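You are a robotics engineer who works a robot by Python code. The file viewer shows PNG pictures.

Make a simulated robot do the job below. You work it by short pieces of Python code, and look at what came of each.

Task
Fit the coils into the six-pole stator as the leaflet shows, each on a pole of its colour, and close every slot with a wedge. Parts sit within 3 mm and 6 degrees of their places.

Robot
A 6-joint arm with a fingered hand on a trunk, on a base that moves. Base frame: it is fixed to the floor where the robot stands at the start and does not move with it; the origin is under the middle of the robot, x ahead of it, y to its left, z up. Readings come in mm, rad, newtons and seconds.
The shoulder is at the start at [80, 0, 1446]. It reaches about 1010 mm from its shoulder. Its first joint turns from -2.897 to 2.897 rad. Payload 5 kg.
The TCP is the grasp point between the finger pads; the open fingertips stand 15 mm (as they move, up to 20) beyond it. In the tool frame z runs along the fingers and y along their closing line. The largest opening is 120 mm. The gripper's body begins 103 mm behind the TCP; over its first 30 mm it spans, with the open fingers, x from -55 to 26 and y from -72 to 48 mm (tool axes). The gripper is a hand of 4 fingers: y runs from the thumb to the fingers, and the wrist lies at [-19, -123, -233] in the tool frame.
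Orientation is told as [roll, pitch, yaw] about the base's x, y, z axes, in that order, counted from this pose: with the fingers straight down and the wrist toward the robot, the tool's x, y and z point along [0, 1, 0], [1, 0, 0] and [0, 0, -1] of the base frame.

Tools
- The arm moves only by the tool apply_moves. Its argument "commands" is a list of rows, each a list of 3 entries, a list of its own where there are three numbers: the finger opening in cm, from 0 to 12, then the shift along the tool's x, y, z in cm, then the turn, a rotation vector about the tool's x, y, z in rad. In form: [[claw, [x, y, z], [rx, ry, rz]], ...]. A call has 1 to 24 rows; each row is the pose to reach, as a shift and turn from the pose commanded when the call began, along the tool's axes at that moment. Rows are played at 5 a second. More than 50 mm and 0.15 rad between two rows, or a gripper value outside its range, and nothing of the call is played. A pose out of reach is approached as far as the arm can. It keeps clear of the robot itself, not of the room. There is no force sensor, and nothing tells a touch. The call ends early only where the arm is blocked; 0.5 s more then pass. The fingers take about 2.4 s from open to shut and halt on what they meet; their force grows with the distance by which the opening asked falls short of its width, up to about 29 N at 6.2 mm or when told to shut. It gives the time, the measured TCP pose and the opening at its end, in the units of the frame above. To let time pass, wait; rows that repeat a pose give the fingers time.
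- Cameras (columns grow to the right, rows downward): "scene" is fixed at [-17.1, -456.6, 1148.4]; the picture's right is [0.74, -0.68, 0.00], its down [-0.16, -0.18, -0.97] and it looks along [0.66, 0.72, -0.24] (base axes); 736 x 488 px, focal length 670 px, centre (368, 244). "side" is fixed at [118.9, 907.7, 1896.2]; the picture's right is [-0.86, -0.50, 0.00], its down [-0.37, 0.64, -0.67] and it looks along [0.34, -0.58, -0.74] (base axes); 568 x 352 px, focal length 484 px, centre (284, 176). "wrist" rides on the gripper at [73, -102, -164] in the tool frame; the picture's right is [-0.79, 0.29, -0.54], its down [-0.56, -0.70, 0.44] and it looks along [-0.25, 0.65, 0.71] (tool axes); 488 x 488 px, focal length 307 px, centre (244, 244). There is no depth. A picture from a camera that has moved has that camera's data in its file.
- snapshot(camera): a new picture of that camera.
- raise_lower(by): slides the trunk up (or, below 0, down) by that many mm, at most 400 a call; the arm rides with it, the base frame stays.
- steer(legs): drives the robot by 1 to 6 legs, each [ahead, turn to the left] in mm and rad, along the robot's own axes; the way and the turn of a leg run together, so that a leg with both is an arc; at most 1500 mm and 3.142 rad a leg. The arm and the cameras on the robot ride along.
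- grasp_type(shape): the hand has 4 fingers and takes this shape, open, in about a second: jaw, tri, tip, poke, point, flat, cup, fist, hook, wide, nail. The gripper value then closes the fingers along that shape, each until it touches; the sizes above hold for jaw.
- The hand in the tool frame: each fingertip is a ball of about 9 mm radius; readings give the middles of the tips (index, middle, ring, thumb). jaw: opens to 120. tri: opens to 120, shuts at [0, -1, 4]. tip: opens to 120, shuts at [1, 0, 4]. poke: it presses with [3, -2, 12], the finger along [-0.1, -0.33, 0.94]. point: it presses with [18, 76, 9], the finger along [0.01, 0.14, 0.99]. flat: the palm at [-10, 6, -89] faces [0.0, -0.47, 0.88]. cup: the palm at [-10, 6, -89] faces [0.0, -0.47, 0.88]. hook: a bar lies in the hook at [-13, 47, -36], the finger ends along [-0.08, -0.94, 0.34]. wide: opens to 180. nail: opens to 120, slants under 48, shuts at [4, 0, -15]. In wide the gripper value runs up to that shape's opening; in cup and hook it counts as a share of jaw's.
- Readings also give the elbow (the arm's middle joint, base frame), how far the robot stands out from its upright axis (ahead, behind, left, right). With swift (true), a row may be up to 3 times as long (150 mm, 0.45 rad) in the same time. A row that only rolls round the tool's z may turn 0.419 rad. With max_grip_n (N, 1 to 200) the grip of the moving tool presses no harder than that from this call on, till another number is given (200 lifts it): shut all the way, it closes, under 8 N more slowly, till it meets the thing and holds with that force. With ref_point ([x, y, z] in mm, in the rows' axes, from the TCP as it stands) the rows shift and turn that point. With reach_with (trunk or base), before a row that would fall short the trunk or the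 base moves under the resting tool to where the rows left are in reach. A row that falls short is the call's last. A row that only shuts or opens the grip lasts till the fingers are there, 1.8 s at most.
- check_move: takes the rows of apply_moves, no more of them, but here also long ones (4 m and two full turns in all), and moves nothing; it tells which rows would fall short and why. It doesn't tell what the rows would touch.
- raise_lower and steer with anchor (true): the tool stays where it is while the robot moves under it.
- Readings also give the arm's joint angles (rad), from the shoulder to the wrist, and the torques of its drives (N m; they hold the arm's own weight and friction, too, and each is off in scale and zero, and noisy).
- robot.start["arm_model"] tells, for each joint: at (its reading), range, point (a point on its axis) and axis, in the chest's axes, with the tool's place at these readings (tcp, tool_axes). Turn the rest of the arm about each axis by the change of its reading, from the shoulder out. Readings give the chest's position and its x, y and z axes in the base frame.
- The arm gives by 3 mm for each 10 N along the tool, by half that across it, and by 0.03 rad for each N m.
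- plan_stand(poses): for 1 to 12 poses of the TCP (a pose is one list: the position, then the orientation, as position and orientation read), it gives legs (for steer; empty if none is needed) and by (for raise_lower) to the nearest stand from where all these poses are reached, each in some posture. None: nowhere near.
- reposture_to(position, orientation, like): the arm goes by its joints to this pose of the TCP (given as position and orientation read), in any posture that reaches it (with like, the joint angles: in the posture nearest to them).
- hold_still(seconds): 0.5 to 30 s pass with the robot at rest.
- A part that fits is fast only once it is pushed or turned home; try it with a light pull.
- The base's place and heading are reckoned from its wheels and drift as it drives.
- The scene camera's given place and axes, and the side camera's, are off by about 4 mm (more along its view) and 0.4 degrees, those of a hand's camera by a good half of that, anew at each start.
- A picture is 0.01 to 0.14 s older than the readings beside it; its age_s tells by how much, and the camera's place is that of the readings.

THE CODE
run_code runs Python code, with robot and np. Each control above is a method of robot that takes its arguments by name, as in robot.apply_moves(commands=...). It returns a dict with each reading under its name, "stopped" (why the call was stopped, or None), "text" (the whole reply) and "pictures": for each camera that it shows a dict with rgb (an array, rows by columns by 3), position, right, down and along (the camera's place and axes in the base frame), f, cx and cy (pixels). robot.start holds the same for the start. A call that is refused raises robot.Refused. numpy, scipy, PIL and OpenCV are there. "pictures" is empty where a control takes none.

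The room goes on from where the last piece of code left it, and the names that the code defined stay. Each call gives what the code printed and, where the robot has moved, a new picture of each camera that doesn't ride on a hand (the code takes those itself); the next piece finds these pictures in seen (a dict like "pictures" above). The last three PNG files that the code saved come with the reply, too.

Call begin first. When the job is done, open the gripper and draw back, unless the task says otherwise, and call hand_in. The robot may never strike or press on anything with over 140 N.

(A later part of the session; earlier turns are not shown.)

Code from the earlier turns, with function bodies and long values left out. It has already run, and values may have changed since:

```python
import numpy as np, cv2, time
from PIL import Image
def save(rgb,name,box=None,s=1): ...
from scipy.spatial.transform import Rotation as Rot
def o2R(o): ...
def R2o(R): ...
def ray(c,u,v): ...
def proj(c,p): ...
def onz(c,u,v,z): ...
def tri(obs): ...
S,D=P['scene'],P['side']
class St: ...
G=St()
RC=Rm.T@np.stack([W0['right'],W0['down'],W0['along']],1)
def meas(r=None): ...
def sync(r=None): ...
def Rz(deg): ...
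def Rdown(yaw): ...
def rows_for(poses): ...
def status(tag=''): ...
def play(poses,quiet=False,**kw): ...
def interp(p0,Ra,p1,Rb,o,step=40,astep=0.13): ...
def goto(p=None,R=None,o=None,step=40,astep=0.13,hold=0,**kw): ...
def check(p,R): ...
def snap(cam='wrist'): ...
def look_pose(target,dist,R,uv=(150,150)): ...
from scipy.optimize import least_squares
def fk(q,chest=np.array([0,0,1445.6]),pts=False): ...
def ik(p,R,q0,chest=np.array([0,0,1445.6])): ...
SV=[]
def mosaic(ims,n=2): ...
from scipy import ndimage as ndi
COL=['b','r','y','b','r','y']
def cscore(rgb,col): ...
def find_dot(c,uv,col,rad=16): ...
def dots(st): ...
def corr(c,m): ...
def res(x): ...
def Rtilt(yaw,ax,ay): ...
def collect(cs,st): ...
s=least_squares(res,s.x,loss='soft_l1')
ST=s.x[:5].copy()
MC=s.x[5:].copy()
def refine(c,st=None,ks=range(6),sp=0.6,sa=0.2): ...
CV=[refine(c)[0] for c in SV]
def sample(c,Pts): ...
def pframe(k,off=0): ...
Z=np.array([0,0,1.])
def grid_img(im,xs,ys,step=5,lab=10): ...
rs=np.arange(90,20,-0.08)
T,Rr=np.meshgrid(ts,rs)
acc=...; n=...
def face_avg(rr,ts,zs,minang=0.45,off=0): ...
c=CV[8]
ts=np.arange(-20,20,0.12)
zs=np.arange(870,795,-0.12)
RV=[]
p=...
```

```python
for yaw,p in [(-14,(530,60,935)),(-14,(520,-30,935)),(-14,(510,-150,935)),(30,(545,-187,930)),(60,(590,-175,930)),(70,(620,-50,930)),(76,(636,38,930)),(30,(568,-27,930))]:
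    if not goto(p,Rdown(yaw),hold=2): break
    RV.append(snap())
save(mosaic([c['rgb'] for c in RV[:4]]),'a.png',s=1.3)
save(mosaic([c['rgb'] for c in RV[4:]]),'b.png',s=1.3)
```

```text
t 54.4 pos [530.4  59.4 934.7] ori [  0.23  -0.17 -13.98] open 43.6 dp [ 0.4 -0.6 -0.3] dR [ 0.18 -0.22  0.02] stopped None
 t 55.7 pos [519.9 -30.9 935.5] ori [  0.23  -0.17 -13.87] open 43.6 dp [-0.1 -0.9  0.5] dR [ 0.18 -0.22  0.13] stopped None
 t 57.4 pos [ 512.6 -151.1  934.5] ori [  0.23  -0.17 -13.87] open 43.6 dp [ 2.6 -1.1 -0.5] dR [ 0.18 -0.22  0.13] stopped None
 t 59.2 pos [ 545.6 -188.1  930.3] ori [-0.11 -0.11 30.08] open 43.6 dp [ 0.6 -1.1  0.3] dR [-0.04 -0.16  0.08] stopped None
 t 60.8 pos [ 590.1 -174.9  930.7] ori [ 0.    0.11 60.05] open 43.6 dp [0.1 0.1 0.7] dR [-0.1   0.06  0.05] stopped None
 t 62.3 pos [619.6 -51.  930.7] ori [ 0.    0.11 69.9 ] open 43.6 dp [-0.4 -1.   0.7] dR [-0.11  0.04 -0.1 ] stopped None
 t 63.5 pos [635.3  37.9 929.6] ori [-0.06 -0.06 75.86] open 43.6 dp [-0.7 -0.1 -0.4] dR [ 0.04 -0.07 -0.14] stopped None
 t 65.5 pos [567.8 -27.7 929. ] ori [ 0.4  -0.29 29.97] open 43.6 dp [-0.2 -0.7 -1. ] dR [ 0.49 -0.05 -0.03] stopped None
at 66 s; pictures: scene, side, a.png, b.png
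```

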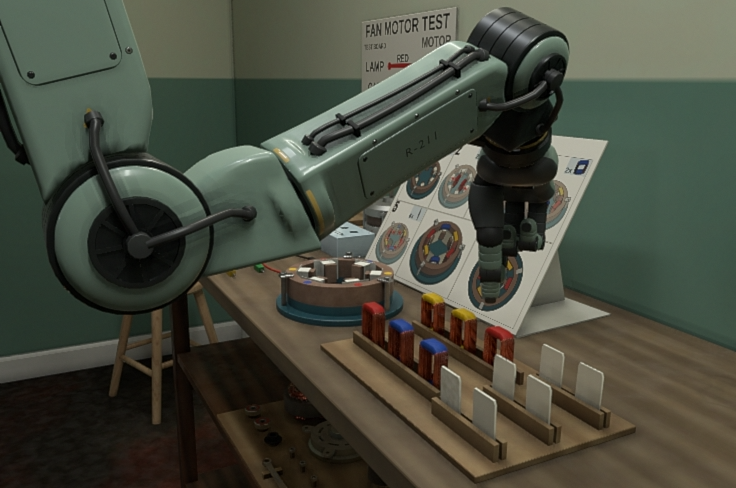

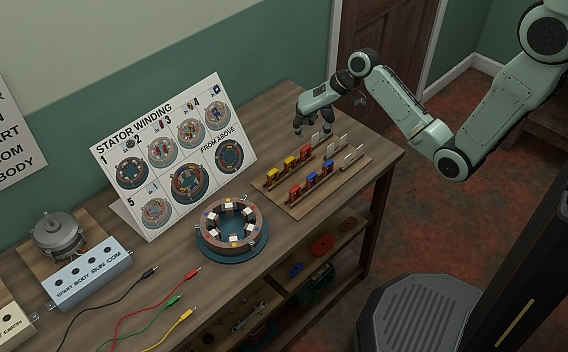

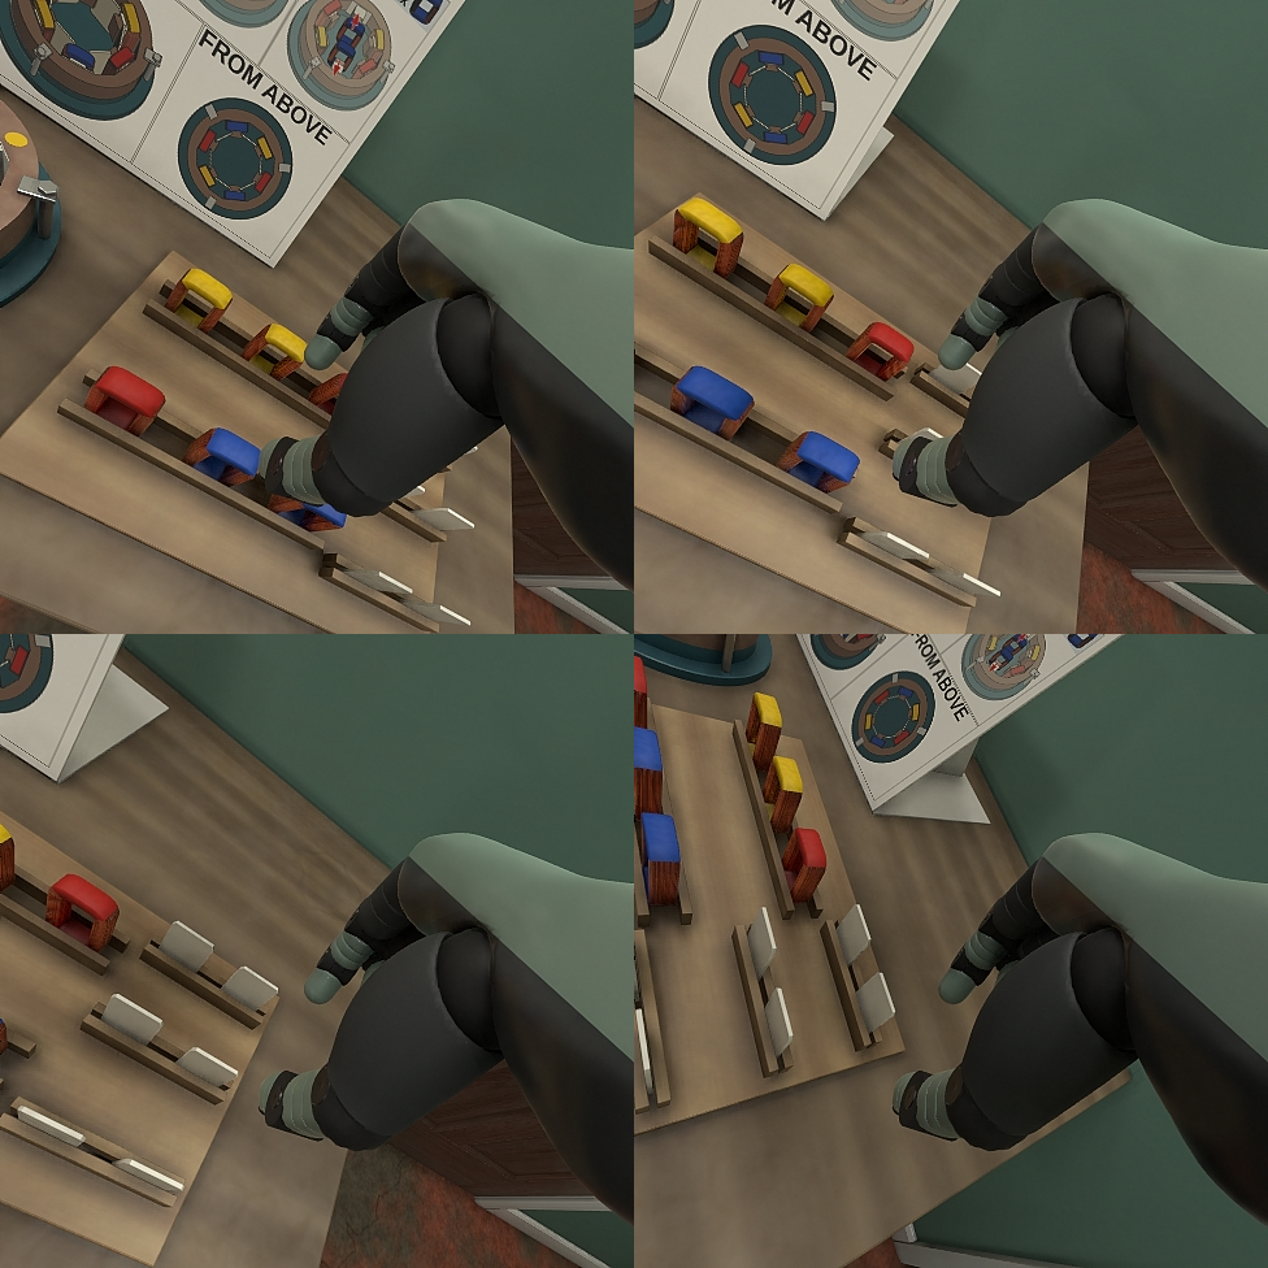

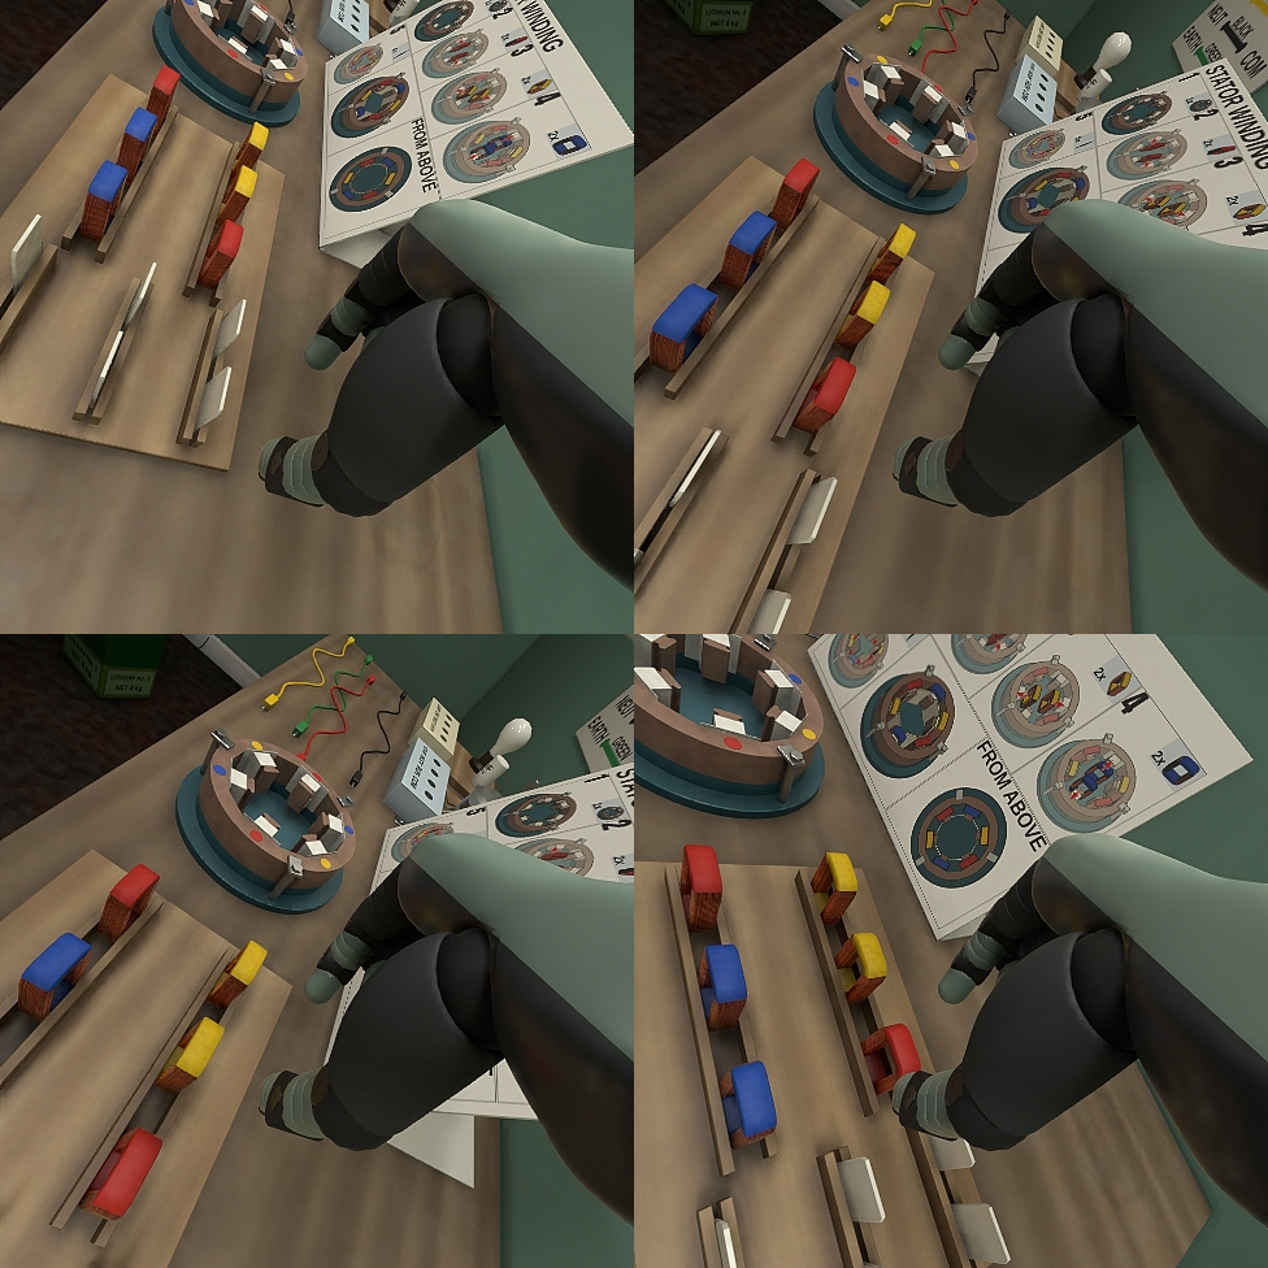

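```python
def crop(c,pt,half=45,s=6):
    u,v=np.round(proj(c,pt)).astype(int)
    return np.array(Image.fromarray(c['rgb']).crop((u-half,v-half,u+half,v+half)).resize((2*half*s,2*half*s),Image.BICUBIC))
RC_=[corr(c,MC) for c in RV]
save(mosaic([crop(RC_[1],[622,111,845],40,7),crop(RC_[2],[588,-24,845],40,7),crop(RC_[0],[534,134,845],40,7),crop(RC_[7],[605,43,845],40,7)]),'a.png')
# leaflet rectified
TL,TR,BR=np.array([952.86,423.72,1066.76]),np.array([865.37,11.27,1066.06]),np.array([718.15,43.14,807.98])
ex=(TR-TL)/np.linalg.norm(TR-TL);ey=(BR-TR);ey-=ex*(ey@ex);ey/=np.linalg.norm(ey)
def leaf(c,x0,x1,y0,y1,d=0.12):
    X,Y=np.meshgrid(np.arange(x0,x1,d),np.arange(y0,y1,d));return sample(c,TL+X[...,None]*ex+Y[...,None]*ey)
save(np.clip(leaf(RC_[0],280,410,170,300)*1.3,0,255),'b.png')
save(np.clip(leaf(CV[7],120,270,160,300)*1.3,0,255),'c.png')
```

```text
at 66 s; pictures: a.png, b.png, c.png
```

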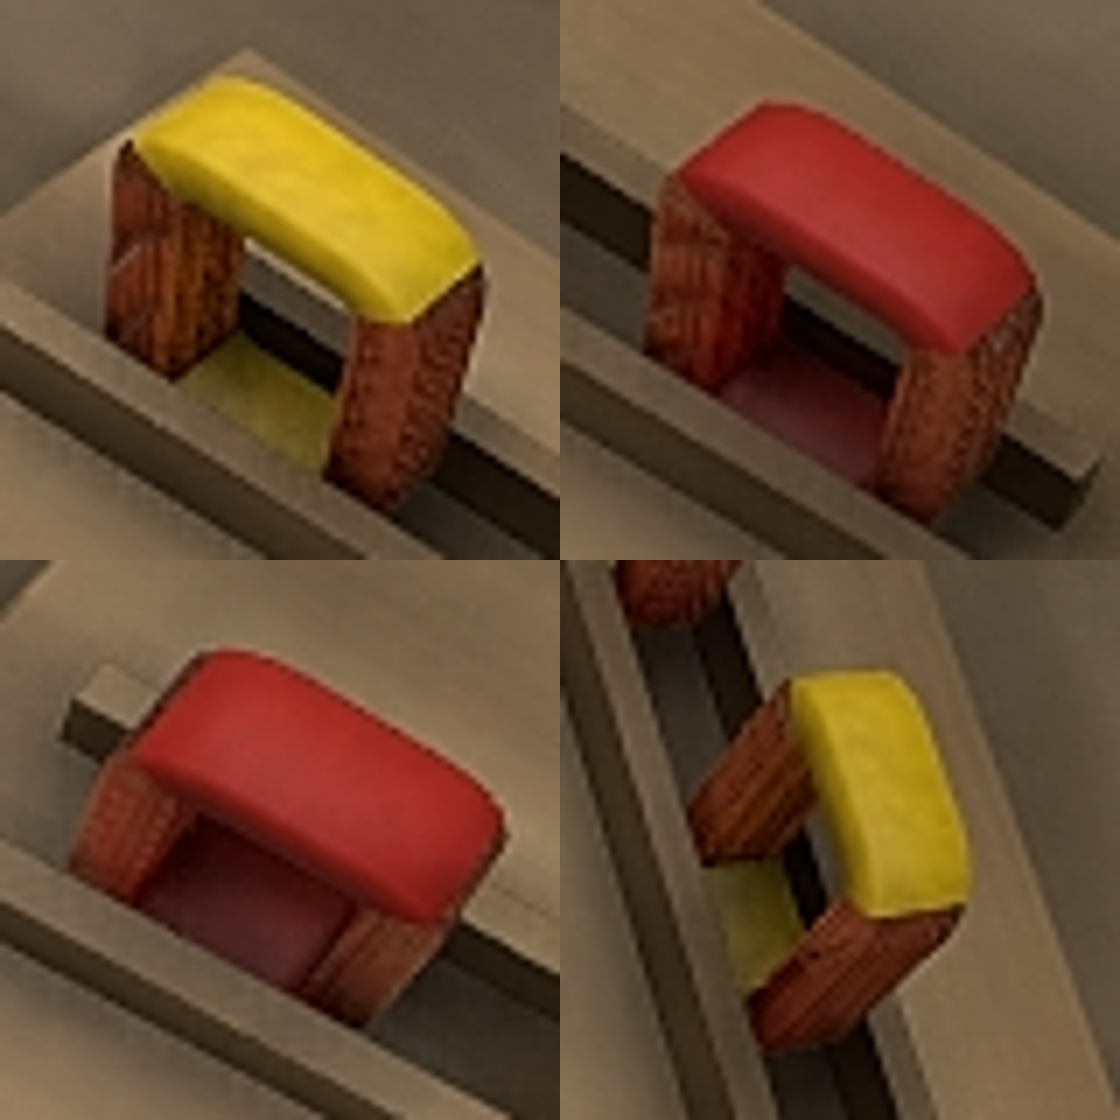

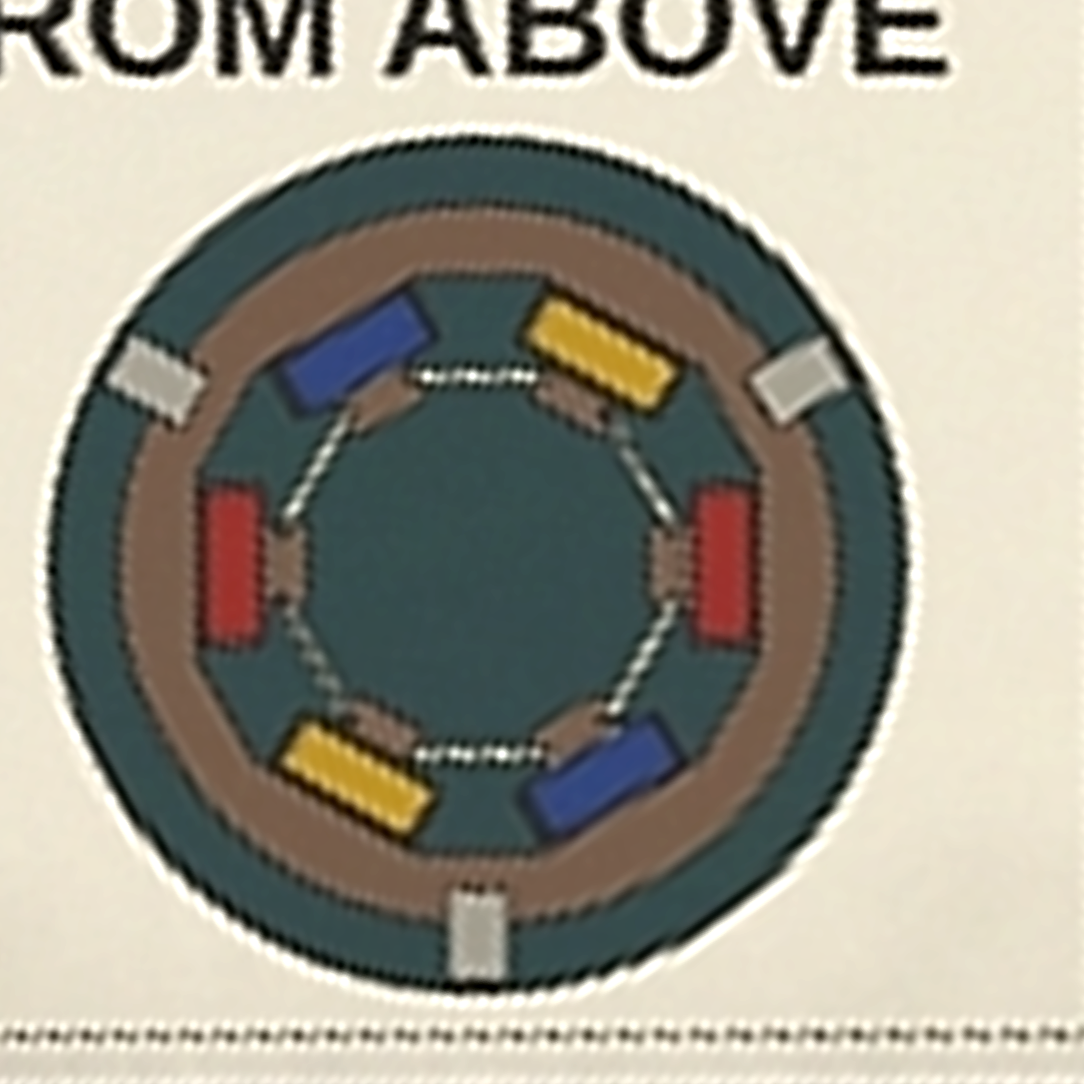

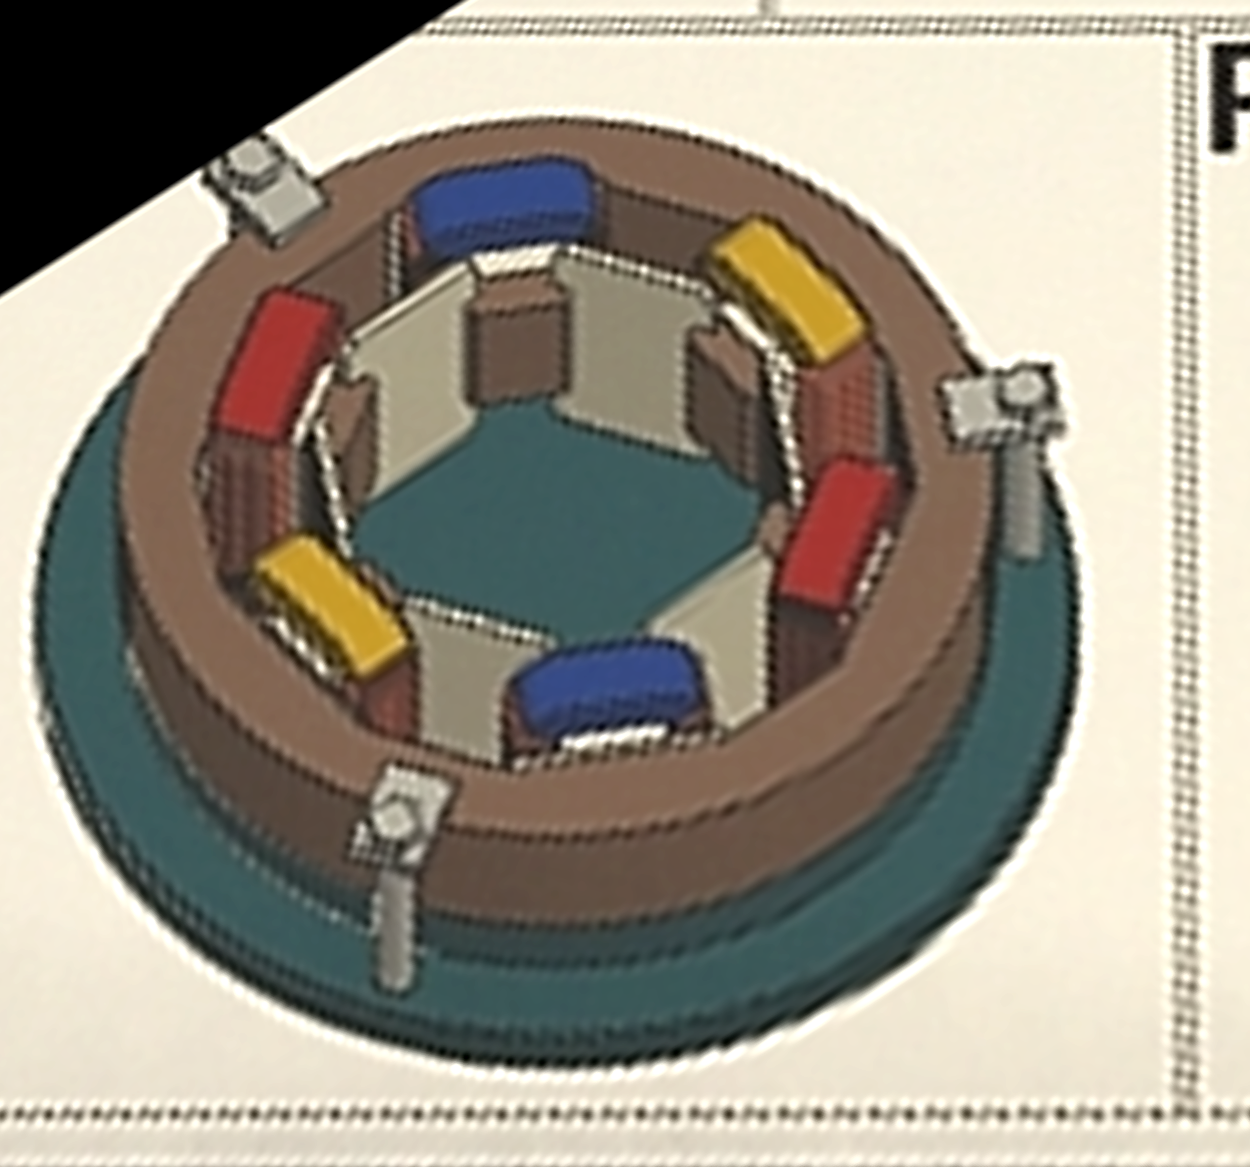

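```python
def find_cap(c,uv,col,rad=14):
    u,v=uv
    if not(8<u<c['rgb'].shape[1]-8 and 8<v<c['rgb'].shape[0]-8): return None
    a=c['rgb'].astype(float);Rr,Gg,Bb=a[...,0],a[...,1],a[...,2]
    if col=='b': m=(Bb-Rr>40)&(Bb>85)
    if col=='y': m=(Gg-Bb>70)&(Gg>115)&(Gg>0.7*Rr)
    if col=='r': m=(Rr>120)&(Gg<0.42*Rr)&(Gg-Bb<10)
    lab,n=ndi.label(ndi.binary_opening(m));best=None
    for i,sl in enumerate(ndi.find_objects(lab)):
        mm=lab[sl]==i+1;A=mm.sum()
        if A<60: continue
        if sl[0].start==0 or sl[1].start==0: continue
        cy,cx=ndi.center_of_mass(mm);cy+=sl[0].start+.5;cx+=sl[1].start+.5
        d=np.hypot(cx-u,cy-v)
        if d<rad and(best is None or d<best[0]): best=(d,cx,cy,A)
    return None if best is None else best[1:]
CO={'r1':[534,134,863],'b1':[517,66,863],'b2':[501,-2,863],'y1':[622,111,863],'y2':[605,43,863],'r2':[588,-24,863]}
for k,pp in CO.items():
    ob=[]
    for c in RC_:
        f=find_cap(c,proj(c,pp),k[0])
        if f: ob.append((c,f[0],f[1]))
    p,e=tri(ob);ob=[o for o,x in zip(ob,e) if x<2.5];p,e=tri(ob)
    print(k,p,e);CO[k]=p
d=CO['y1']-CO['r2'];print(np.degrees(np.arctan2(d[1],d[0])))
d=CO['r1']-CO['b2'];print(np.degrees(np.arctan2(d[1],d[0])))
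```

```text
r1 [534.99 132.85 860.45] [1.2, 0.8, 1.8, 0.5, 0.8]
b1 [516.62  65.   860.81] [1.0, 0.9, 0.6, 2.1, 0.7, 0.8]
b2 [498.1   -3.28 861.22] [0.6, 0.7, 0.7, 2.1, 0.8]
y1 [623.33 108.94 861.09] [1.0, 1.1, 0.2, 0.6, 2.2, 0.3, 0.7]
y2 [605.83  41.56 860.62] [0.7, 1.0, 0.2, 0.8, 1.2, 0.5]
r2 [586.12 -26.99 860.46] [0.6, 1.2, 0.4, 1.0, 2.2, 1.0, 1.8]
74.68732648277222
74.83523633651784
at 66 s; pictures: none, as the robot has not moved
```

```python
RA=74.8
ew=np.array([np.cos(np.radians(RA)),np.sin(np.radians(RA)),0]);en=np.array([ew[1],-ew[0],0])
def rect(c,o,ea,eb,xs,ys):
    X,Y=np.meshgrid(xs,ys);return sample(c,np.asarray(o)+X[...,None]*ea+Y[...,None]*eb)
xs=np.arange(-30,30,0.15);zs=np.arange(875,795,-0.15)
ims=[]
for k,i in (('y1',1),('y2',1),('r2',2),('y1',0)):
    o=CO[k]*[1,1,0]-en*8
    ims.append(grid_img(rect(RC_[i],o,-ew,Z,xs,zs)*1.5,xs,zs))
save(np.hstack(ims),'a.png')
ims=[];ys=np.arange(20,-20,-0.15)
for k,i in (('r1',0),('b1',1),('b2',1),('y2',6),('r2',6),('r2',5),('b1',7),('b2',5)):
    o=CO[k]*[1,1,0]+Z*860
    ims.append(grid_img(rect(RC_[i],o,-ew,en,xs,ys)*1.3,xs,ys))
save(mosaic(ims,4),'b.png')
# board corners
print(tri([(RC_[0],174/1.3,251/1.3),(RC_[1],(698-634.4)/1.3,192/1.3),(RC_[6],292/1.3,(985-634.4)/1.3),(RC_[7],(861-634.4)/1.3,(869-634.4)/1.3)]))
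```

```text
(array([683.18, 137.97, 809.01]), [0.7, 1.0, 0.6, 1.0])
at 66 s; pictures: a.png, b.png
```

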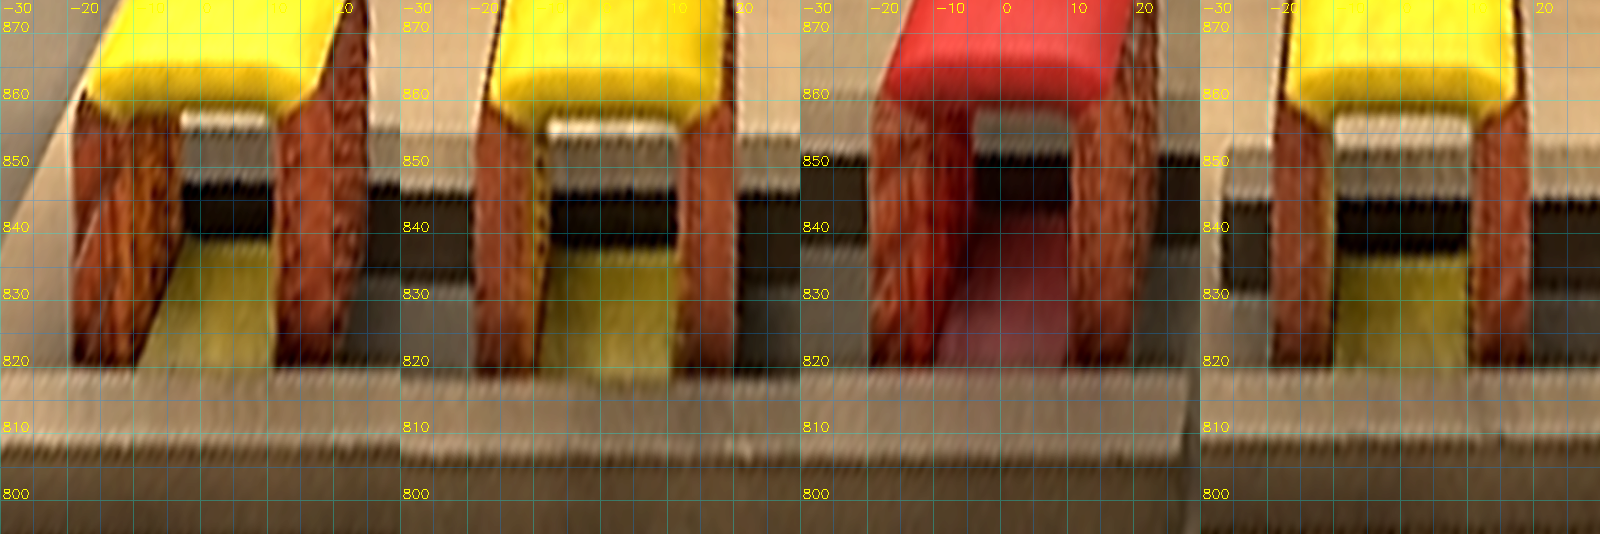

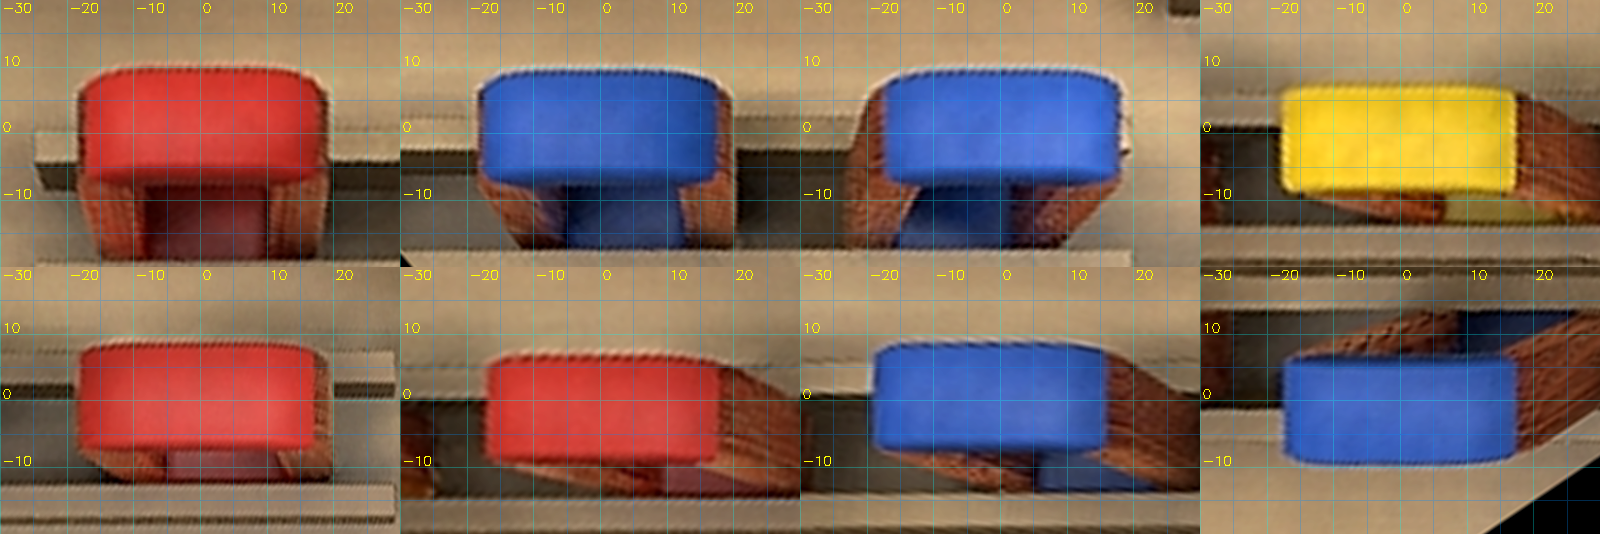

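```python
for k,i,zz in (('y1',1,839),('y2',1,838),('r2',2,843),('y1',0,837)):
    c=RC_[i];o=CO[k]*[1,1,0]-en*8+Z*zz;d=o-c['position'];print(k,(o+d*15.5/(d@en))[2],d[2]/(d@en))
# board plane
print(tri([(RC_[2],278/1.3,(994-634.4)/1.3),(RC_[3],(903-634.4)/1.3,(1051-634.4)/1.3),(RC_[4],228/1.3,469/1.3)]))
print(tri([(RC_[4],110/1.3,74/1.3),(RC_[5],(752-634.4)/1.3,156/1.3),(RC_[6],92/1.3,(850-634.4)/1.3)]))
WG={}
for k,(u,v),(u2,v2) in [('w1',(450,370),(347,154)),('w2',(484,393),(360,145)),('w3',(504,358),(331,144)),('w4',(539,379),(343,135)),('w5',(552,347),(315,133)),('w6',(590,366),(327,125))]:
    p,e=tri([(S,u,v),(D,u2,v2)]) if False else (onz(S,u,v,866),0);WG[k]=p;print(k,p)
save(mosaic([crop(RC_[i],WG[k]-[0,0,15],35,6) for i in (2,3,4) for k in ('w3','w4','w5')],3),'a.png')
```

```text
y1 813.1459252644829 -1.6680048216462626
y2 812.1746370230686 -1.666152450124608
r2 813.2224479284422 -1.9211323917134069
y1 813.19946451303 -1.5355184185141968
(array([ 600.16, -188.87,  801.35]), [2.8, 2.1, 0.8])
(array([493.63, 191.03, 803.77]), [1.0, 0.6, 0.7])
w1 [462.67 -54.18 866.  ]
w2 [ 447.31 -108.7   866.  ]
w3 [526.86 -72.7  866.  ]
w4 [ 510.51 -126.1   866.  ]
w5 [589.56 -90.03 866.  ]
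w6 [ 574.67 -143.72  866.  ]
at 66 s; pictures: a.png
```

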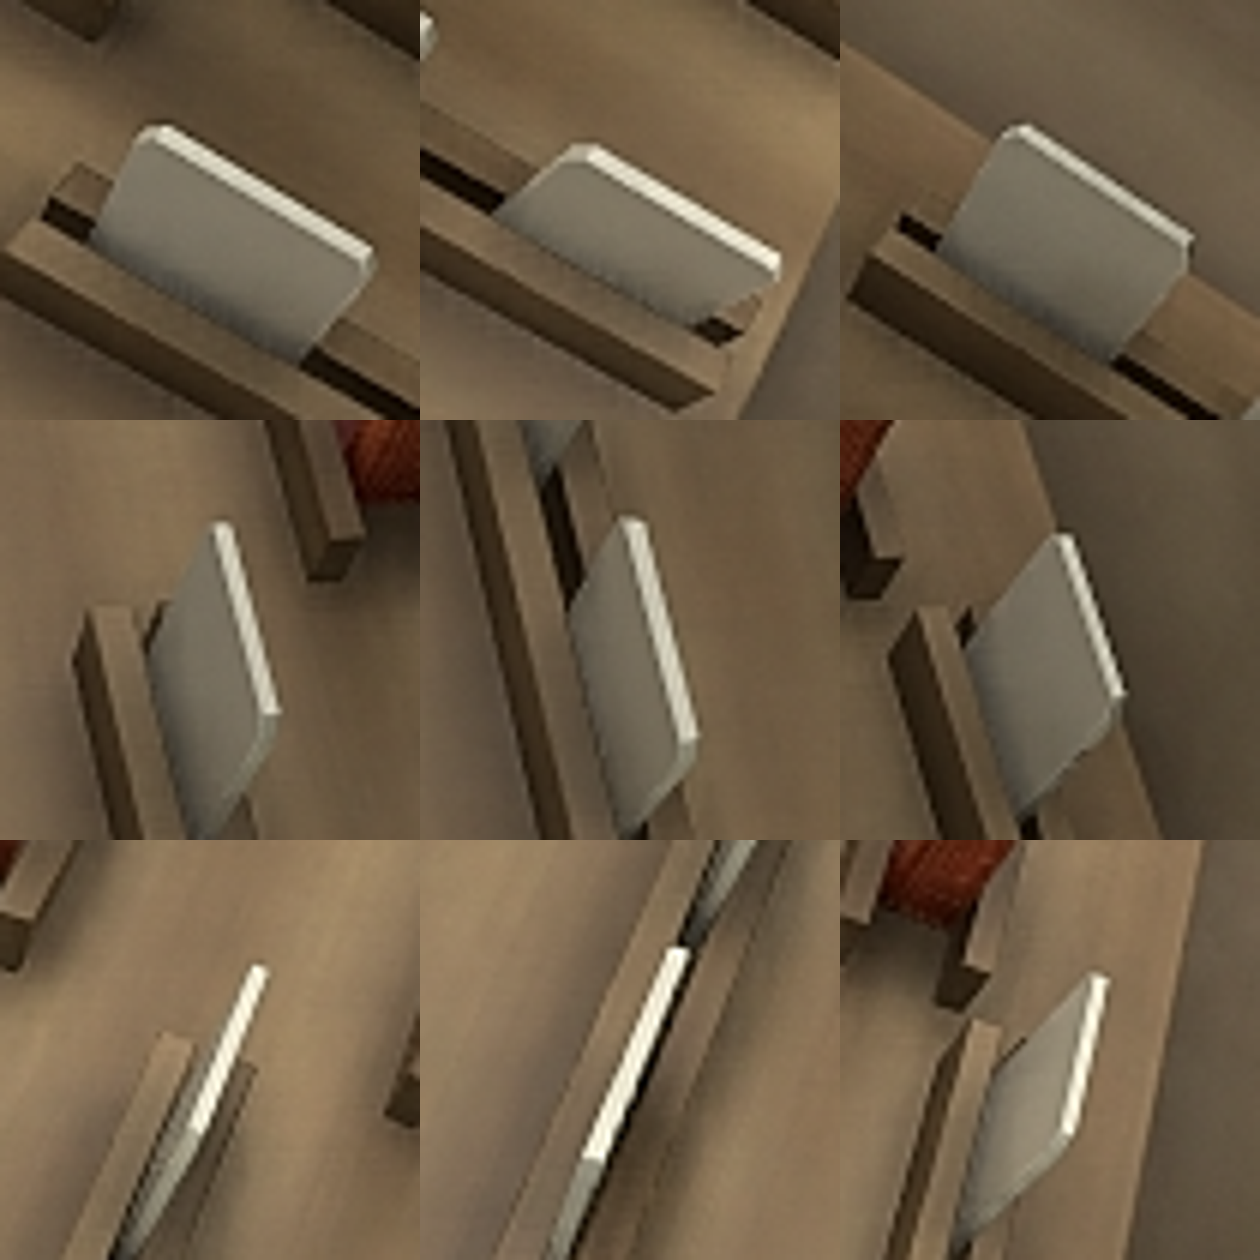

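```python
def camR(c): return np.stack([c['right'],c['down'],c['along']],1)
def refine(c,st=None,ks=range(6),sp=0.6,sa=0.15):
    st=ST if st is None else st
    c1=corr(c,MC);D=dots(st);ob=[]
    for k in ks:
        f=find_dot(c,proj(c1,D[k]),COL[k],rad=5)
        if f is not None:
            # expected area check (occlusion)
            a=np.linspace(0,2*np.pi,24,endpoint=False);pc=proj(c1,D[k]+6.05*np.stack([np.cos(a),np.sin(a),0*a],1))
            A=cv2.contourArea(pc.astype(np.float32))
            if 0.86<f[1]/A<1.2 and pc.min()>1: ob.append((k,f[0]))
    c1['nd']=[k for k,_ in ob]
    if len(ob)<1: return c1,0
    def f(m): 
        cc=corr(c1,m);return np.r_[np.concatenate([(proj(cc,D[k])-uv)/0.15 for k,uv in ob]),m[:3]/sp,m[3:]/sa]
    q=least_squares(f,np.zeros(6),loss='soft_l1')
    return corr(c1,q.x),len(ob)
A=[];B=[]
for c in SV:
    cr,n=refine(c);p,R=c['tcp'];Rc=camR(cr)
    A.append(Rc.T@(p-cr['position']));B.append(Rot.from_matrix(Rc.T@R))
    c1=corr(c,MC)
    print(n,A[-1],camR(c1).T@(p-c1['position']))
A=np.array(A);print(A.mean(0),A.std(0))
Bm=Rot.concatenate(B).mean();print(np.degrees((Rot.concatenate(B)*Bm.inv()).as_rotvec()).std(0))
TinC=A.mean(0);RTinC=Bm.as_matrix()
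print('cam in tool',-RTinC.T@TinC)
```

```text
6 [ -5.22  41.07 199.37] [ -5.84  40.07 199.48]
6 [ -4.35  40.57 199.4 ] [ -4.19  41.54 198.44]
6 [ -4.45  41.71 199.3 ] [ -4.07  41.74 200.05]
6 [ -5.98  41.46 199.4 ] [ -6.13  41.52 199.44]
6 [ -5.21  40.65 198.64] [ -5.47  40.87 198.75]
6 [ -4.89  40.73 200.08] [ -4.68  41.3  200.63]
6 [ -4.8   41.51 200.37] [ -5.74  41.59 200.44]
6 [ -5.95  41.24 201.66] [ -5.19  40.45 202.96]
6 [ -5.15  40.75 199.45] [ -5.37  40.79 199.1 ]
6 [ -5.05  42.26 199.59] [ -5.29  41.75 199.35]
6 [ -5.22  41.9  201.05] [ -5.29  42.24 201.15]
6 [ -6.21  41.82 199.8 ] [ -6.14  41.3  200.39]
6 [ -5.21  42.92 199.01] [ -6.04  42.84 198.55]
6 [ -4.63  39.98 199.37] [ -6.3   40.14 198.8 ]
[ -5.17  41.32 199.75] [0.54 0.75 0.78]
[0.06 0.08 0.08]
cam in tool [  69.76  -99.09 -164.16]
at 66 s; pictures: none, as the robot has not moved
```

```python
def tcp_from(c):
    Rc=camR(c);return c['position']+Rc@TinC,Rc@RTinC
def cam_in_tool(c):
    d=dict(c);Rt=RTinC.T
    d.update(position=-Rt@TinC,right=Rt[:,0],down=Rt[:,1],along=Rt[:,2]);return d
def where(vis=False):
    c=snap()
    if vis:
        cr,n=refine(c)
        p,R=tcp_from(cr)
        if n>=2: return p,R,cr
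    else:
        cr=corr(c,MC);p,R=tcp_from(cr)
    p2,R2=meas();pm=(p+p2)/2
    cr=dict(cr);cr['position']=cr['position']+pm-p
    return pm,R,cr
def settle(p,R,tol=0.7,n=3,vis=False,gain=0.8,verbose=True):
    p=np.array(p,float)
    for i in range(n+1):
        pm,Rm,c=where(vis);e=p-pm;er=Rot.from_matrix(R@Rm.T).as_rotvec()
        if verbose: print('  settle',i,e,np.degrees(er),c.get('nd'))
        if (np.abs(e).max()<tol and np.degrees(np.abs(er).max())<0.45) or i==n: break
        goto(G.p+gain*e,Rot.from_rotvec(0.6*er).as_matrix()@G.R,hold=1,quiet=True)
    return pm,Rm,c
RK=Rdown(RA-90)
G.last=robot.grasp_type(shape='tri');G.open=120
goto([545,100,935],RK,o=36,quiet=True)
tg=CO['r1']*[1,1,0]
goto(tg+Z*890,RK,hold=2)
pm,Rm,c=settle(tg+Z*890,RK)
print(G.last['fingertips'])
sc=snap('scene')
save(np.hstack([crop(c,tg+Z*860,90,4),crop(sc,tg+Z*870,60,6)]),'a.png')
xs=np.arange(-30,30,0.1);ys=np.arange(20,-20,-0.1)
save(grid_img(rect(c,tg+Z*860,-ew,en,xs,ys)*1.3,xs,ys),'b.png')
```

```text
t 69.5 pos [535.9 133.7 891.1] ori [  0.     0.11 -15.07] open 35.9 dp [0.91 0.85 1.1 ] dR [0.03 0.11 0.13] stopped None
  settle 0 [ 0.   -0.03 -0.69] [ 0.04 -0.08 -0.04] None
[[10.9, 27.4, 5.2], [-11.4, 26.4, 4.8], [-33.6, -8.0, -65.5], [0.1, -28.0, 2.5]]
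at 70 s; pictures: scene, side, a.png, b.png
```

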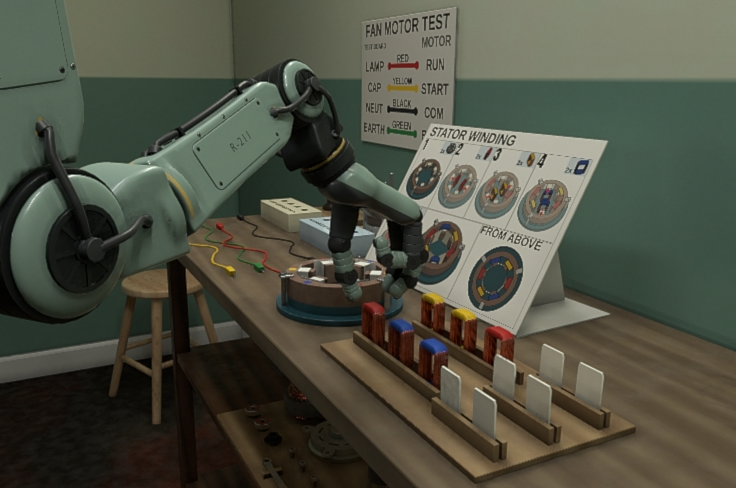

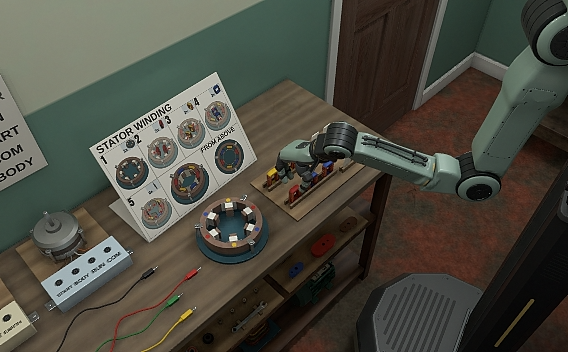

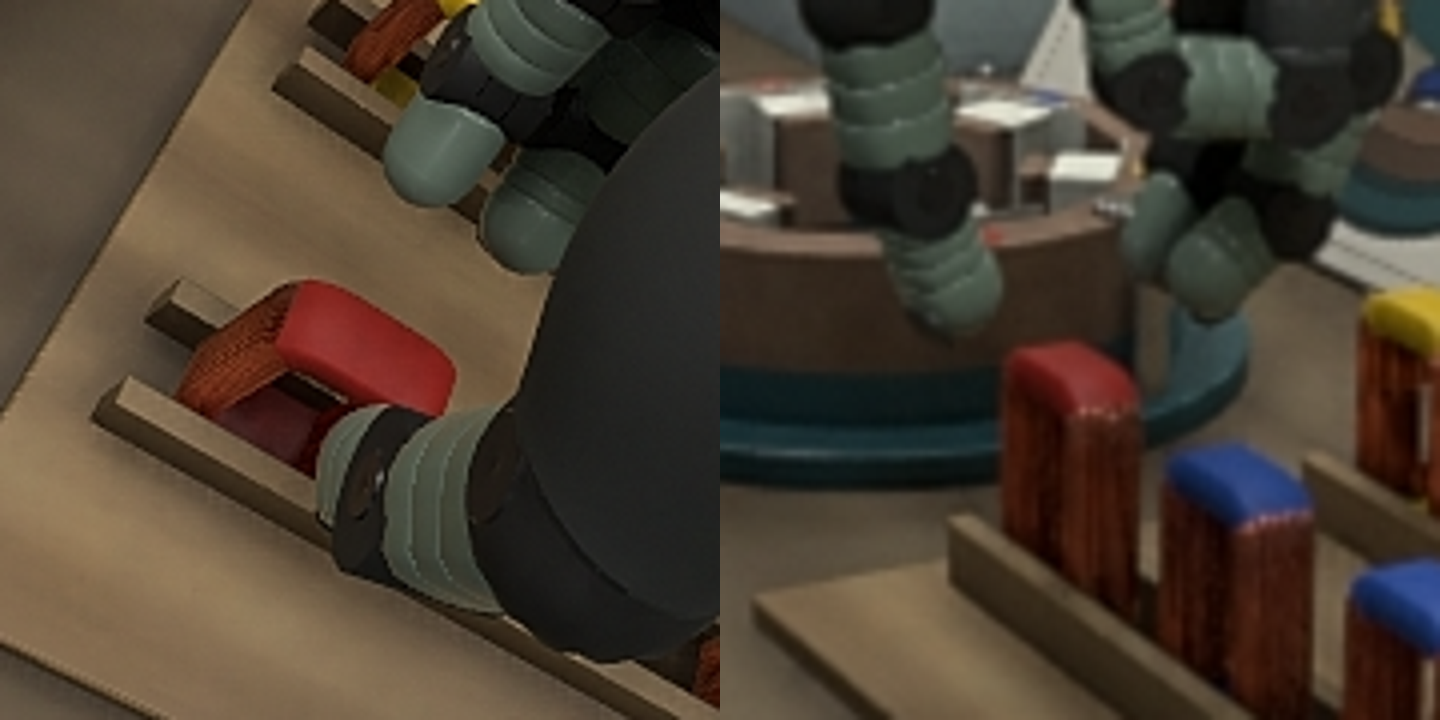

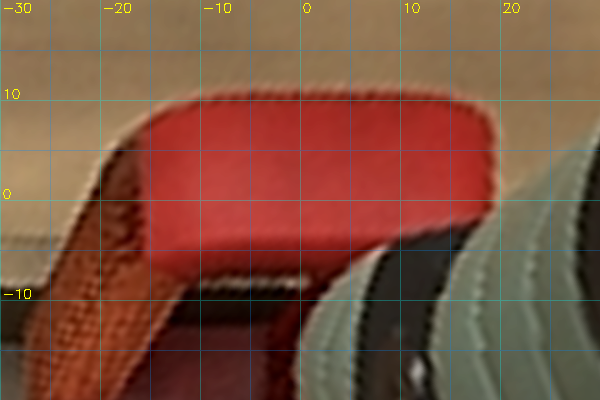

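```python
def draw(c,pt,half,s,lines=(),balls=()):
    u,v=np.round(proj(c,pt)).astype(int);im=crop(c,pt,half,s).copy()
    f=lambda P:((proj(c,P)-[u-half,v-half])*s-0.5)
    for L,col in lines:
        q=f(np.asarray(L,float));cv2.polylines(im,[np.round(q*16).astype(np.int32)],False,col,1,cv2.LINE_AA,4)
    for b,r_ in balls:
        d=b-c['position'];d/=np.linalg.norm(d);e1=np.cross(d,Z);e1/=np.linalg.norm(e1);e2=np.cross(d,e1)
        a=np.linspace(0,2*np.pi,40);q=f(b+r_*(np.cos(a)[:,None]*e1+np.sin(a)[:,None]*e2))
        cv2.polylines(im,[np.round(q*16).astype(np.int32)],False,(255,0,255),1,cv2.LINE_AA,4)
    return im
def coil_lines(p,R,col=(0,255,255)):
    # frame: x width, y thickness, z down; origin = centre of the top face
    L=[]
    prof=np.array([[-19,52],[-19,8],[-17.5,4],[-15,1.5],[-11,0],[11,0],[15,1.5],[17.5,4],[19,8],[19,52],[17.5,56],[15,58.5],[11,60],[-11,60],[-15,58.5],[-17.5,56],[-19,52]])
    win=np.array([[-11,8],[11,8],[11,52],[-11,52],[-11,8]])
    for y in(-7.5,7.5):
        for pr in(prof,win): L.append((p+np.stack([pr[:,0],y+0*pr[:,0],pr[:,1]],1)@R.T,col if y<0 else (255,255,255)))
    return L
def tips(p,R,idx=(0,1,3)): return [(p+R@np.array(G.last['fingertips'][i]),9) for i in idx]
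goto(G.p-Z*26,hold=1,step=15)
pm,Rm,c=settle(tg+Z*864,RK)
a=draw(c,tg+Z*855,70,5,coil_lines(tg+Z*865,RK),tips(pm,Rm))
goto(o=0,hold=2,max_grip_n=15)
print(G.last['fingertips'])
pm,Rm,c=where()
b=draw(c,tg+Z*855,70,5,coil_lines(tg+Z*865,RK),tips(pm,Rm))
save(np.hstack([a,b]),'a.png')
sc=snap('scene');save(crop(sc,tg+Z*860,60,6),'b.png')
```

```text
t 70.3 pos [534.  132.7 863.6] ori [  0.     0.17 -15.07] open 35.9 dp [-0.99 -0.15 -0.4 ] dR [0.04 0.17 0.13] stopped None
  settle 0 [ 0.39  0.3  -0.47] [ 0.03 -0.18  0.02] None
 t 72.2 pos [534.1 132.8 864. ] ori [  0.06   0.11 -15.07] open 9.2 dp [-0.89 -0.05  0.  ] dR [0.09 0.1  0.13] stopped None
[[12.1, 10.8, 4.7], [-10.3, 11.3, 4.1], [-32.8, -8.3, -70.6], [0.1, -17.7, 2.9]]
at 72 s; pictures: scene, side, a.png, b.png
```

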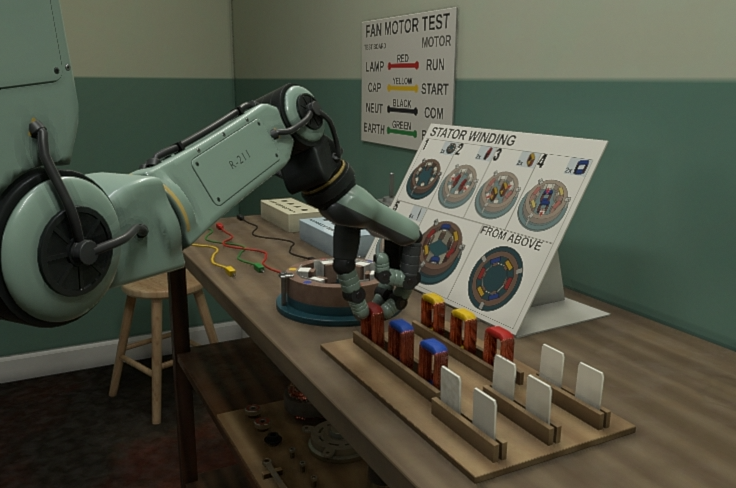

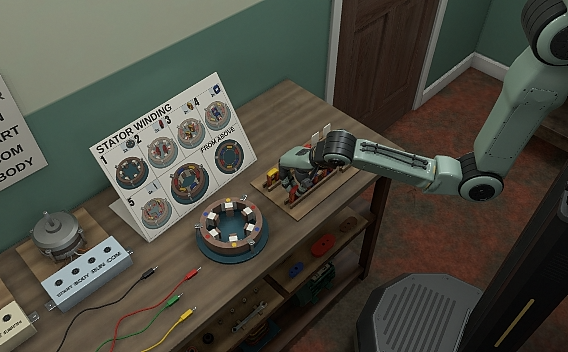

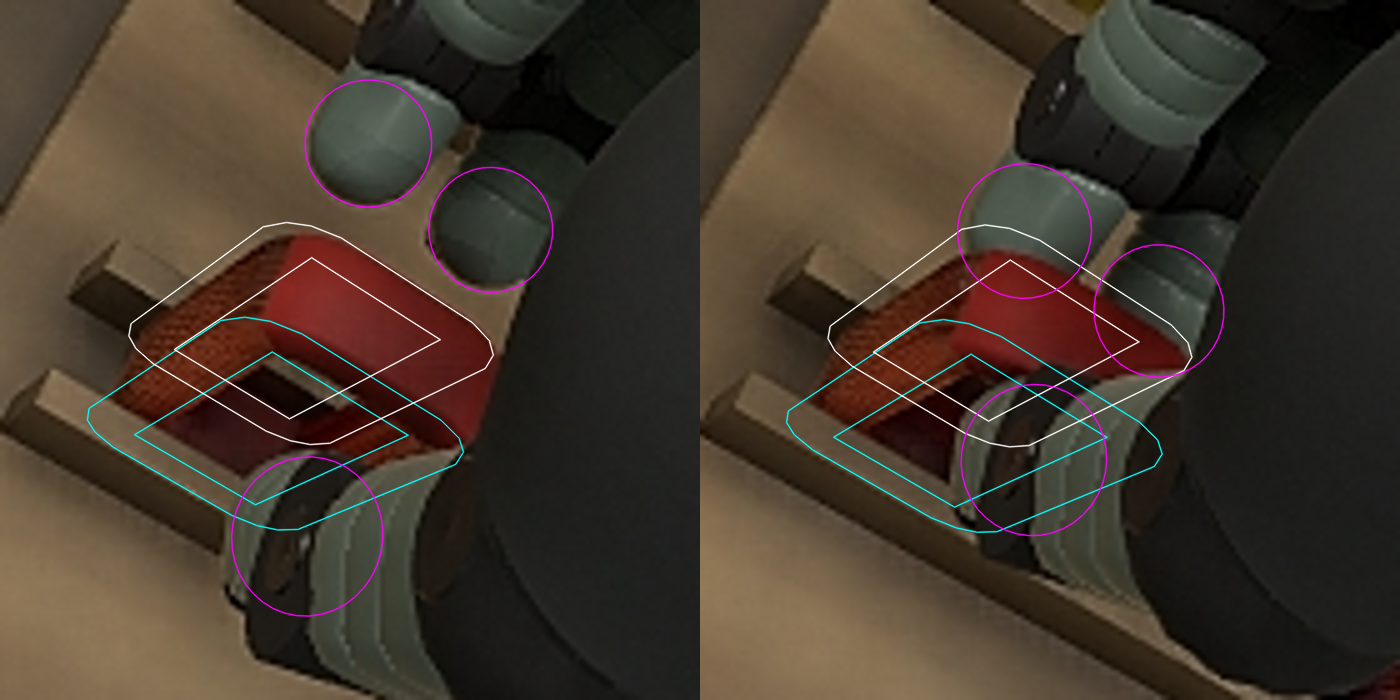

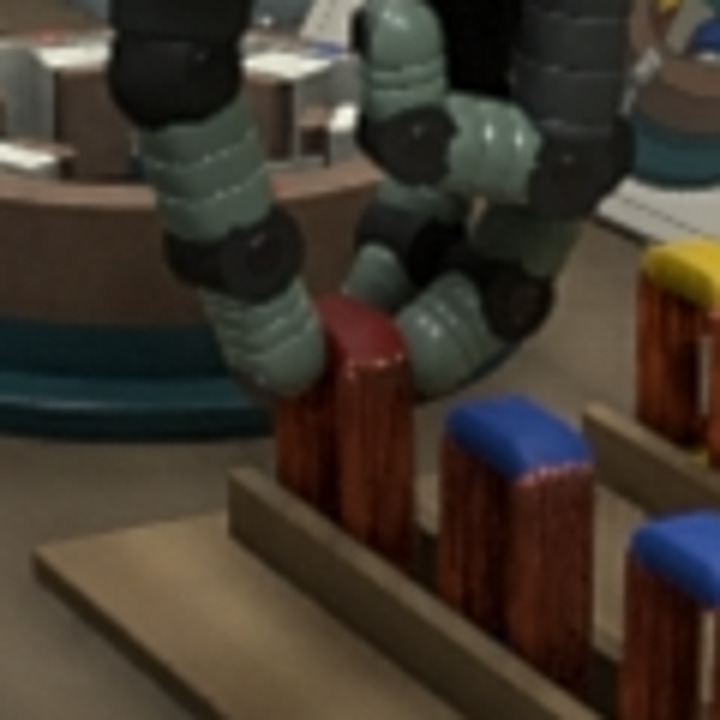

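```python
goto(G.p+Z*24,step=8,quiet=True)
goto(G.p+Z*62,step=25,hold=1)
print(G.last['fingertips'])
pm,Rm,c=where()
def ycen():
    f=np.array(G.last['fingertips']);return ((f[0,1]+f[1,1])/2+f[3,1])/2
b=draw(c,pm-Z*10,70,6,coil_lines(pm+Rm@[0,ycen(),0],Rm),tips(pm,Rm))
sc=snap('scene');save(np.hstack([b,crop(sc,pm-Z*20,60,7)]),'a.png')
```

```text
t 74.6 pos [535.5 133.6 951.9] ori [  0.     0.11 -15.07] open 9.1 dp [0.51 0.75 1.9 ] dR [0.03 0.11 0.13] stopped None
[[10.8, 10.5, 5.3], [-10.3, 11.3, 4.1], [-32.7, -6.2, -77.9], [0.1, -17.7, 2.9]]
at 75 s; pictures: scene, side, a.png
```

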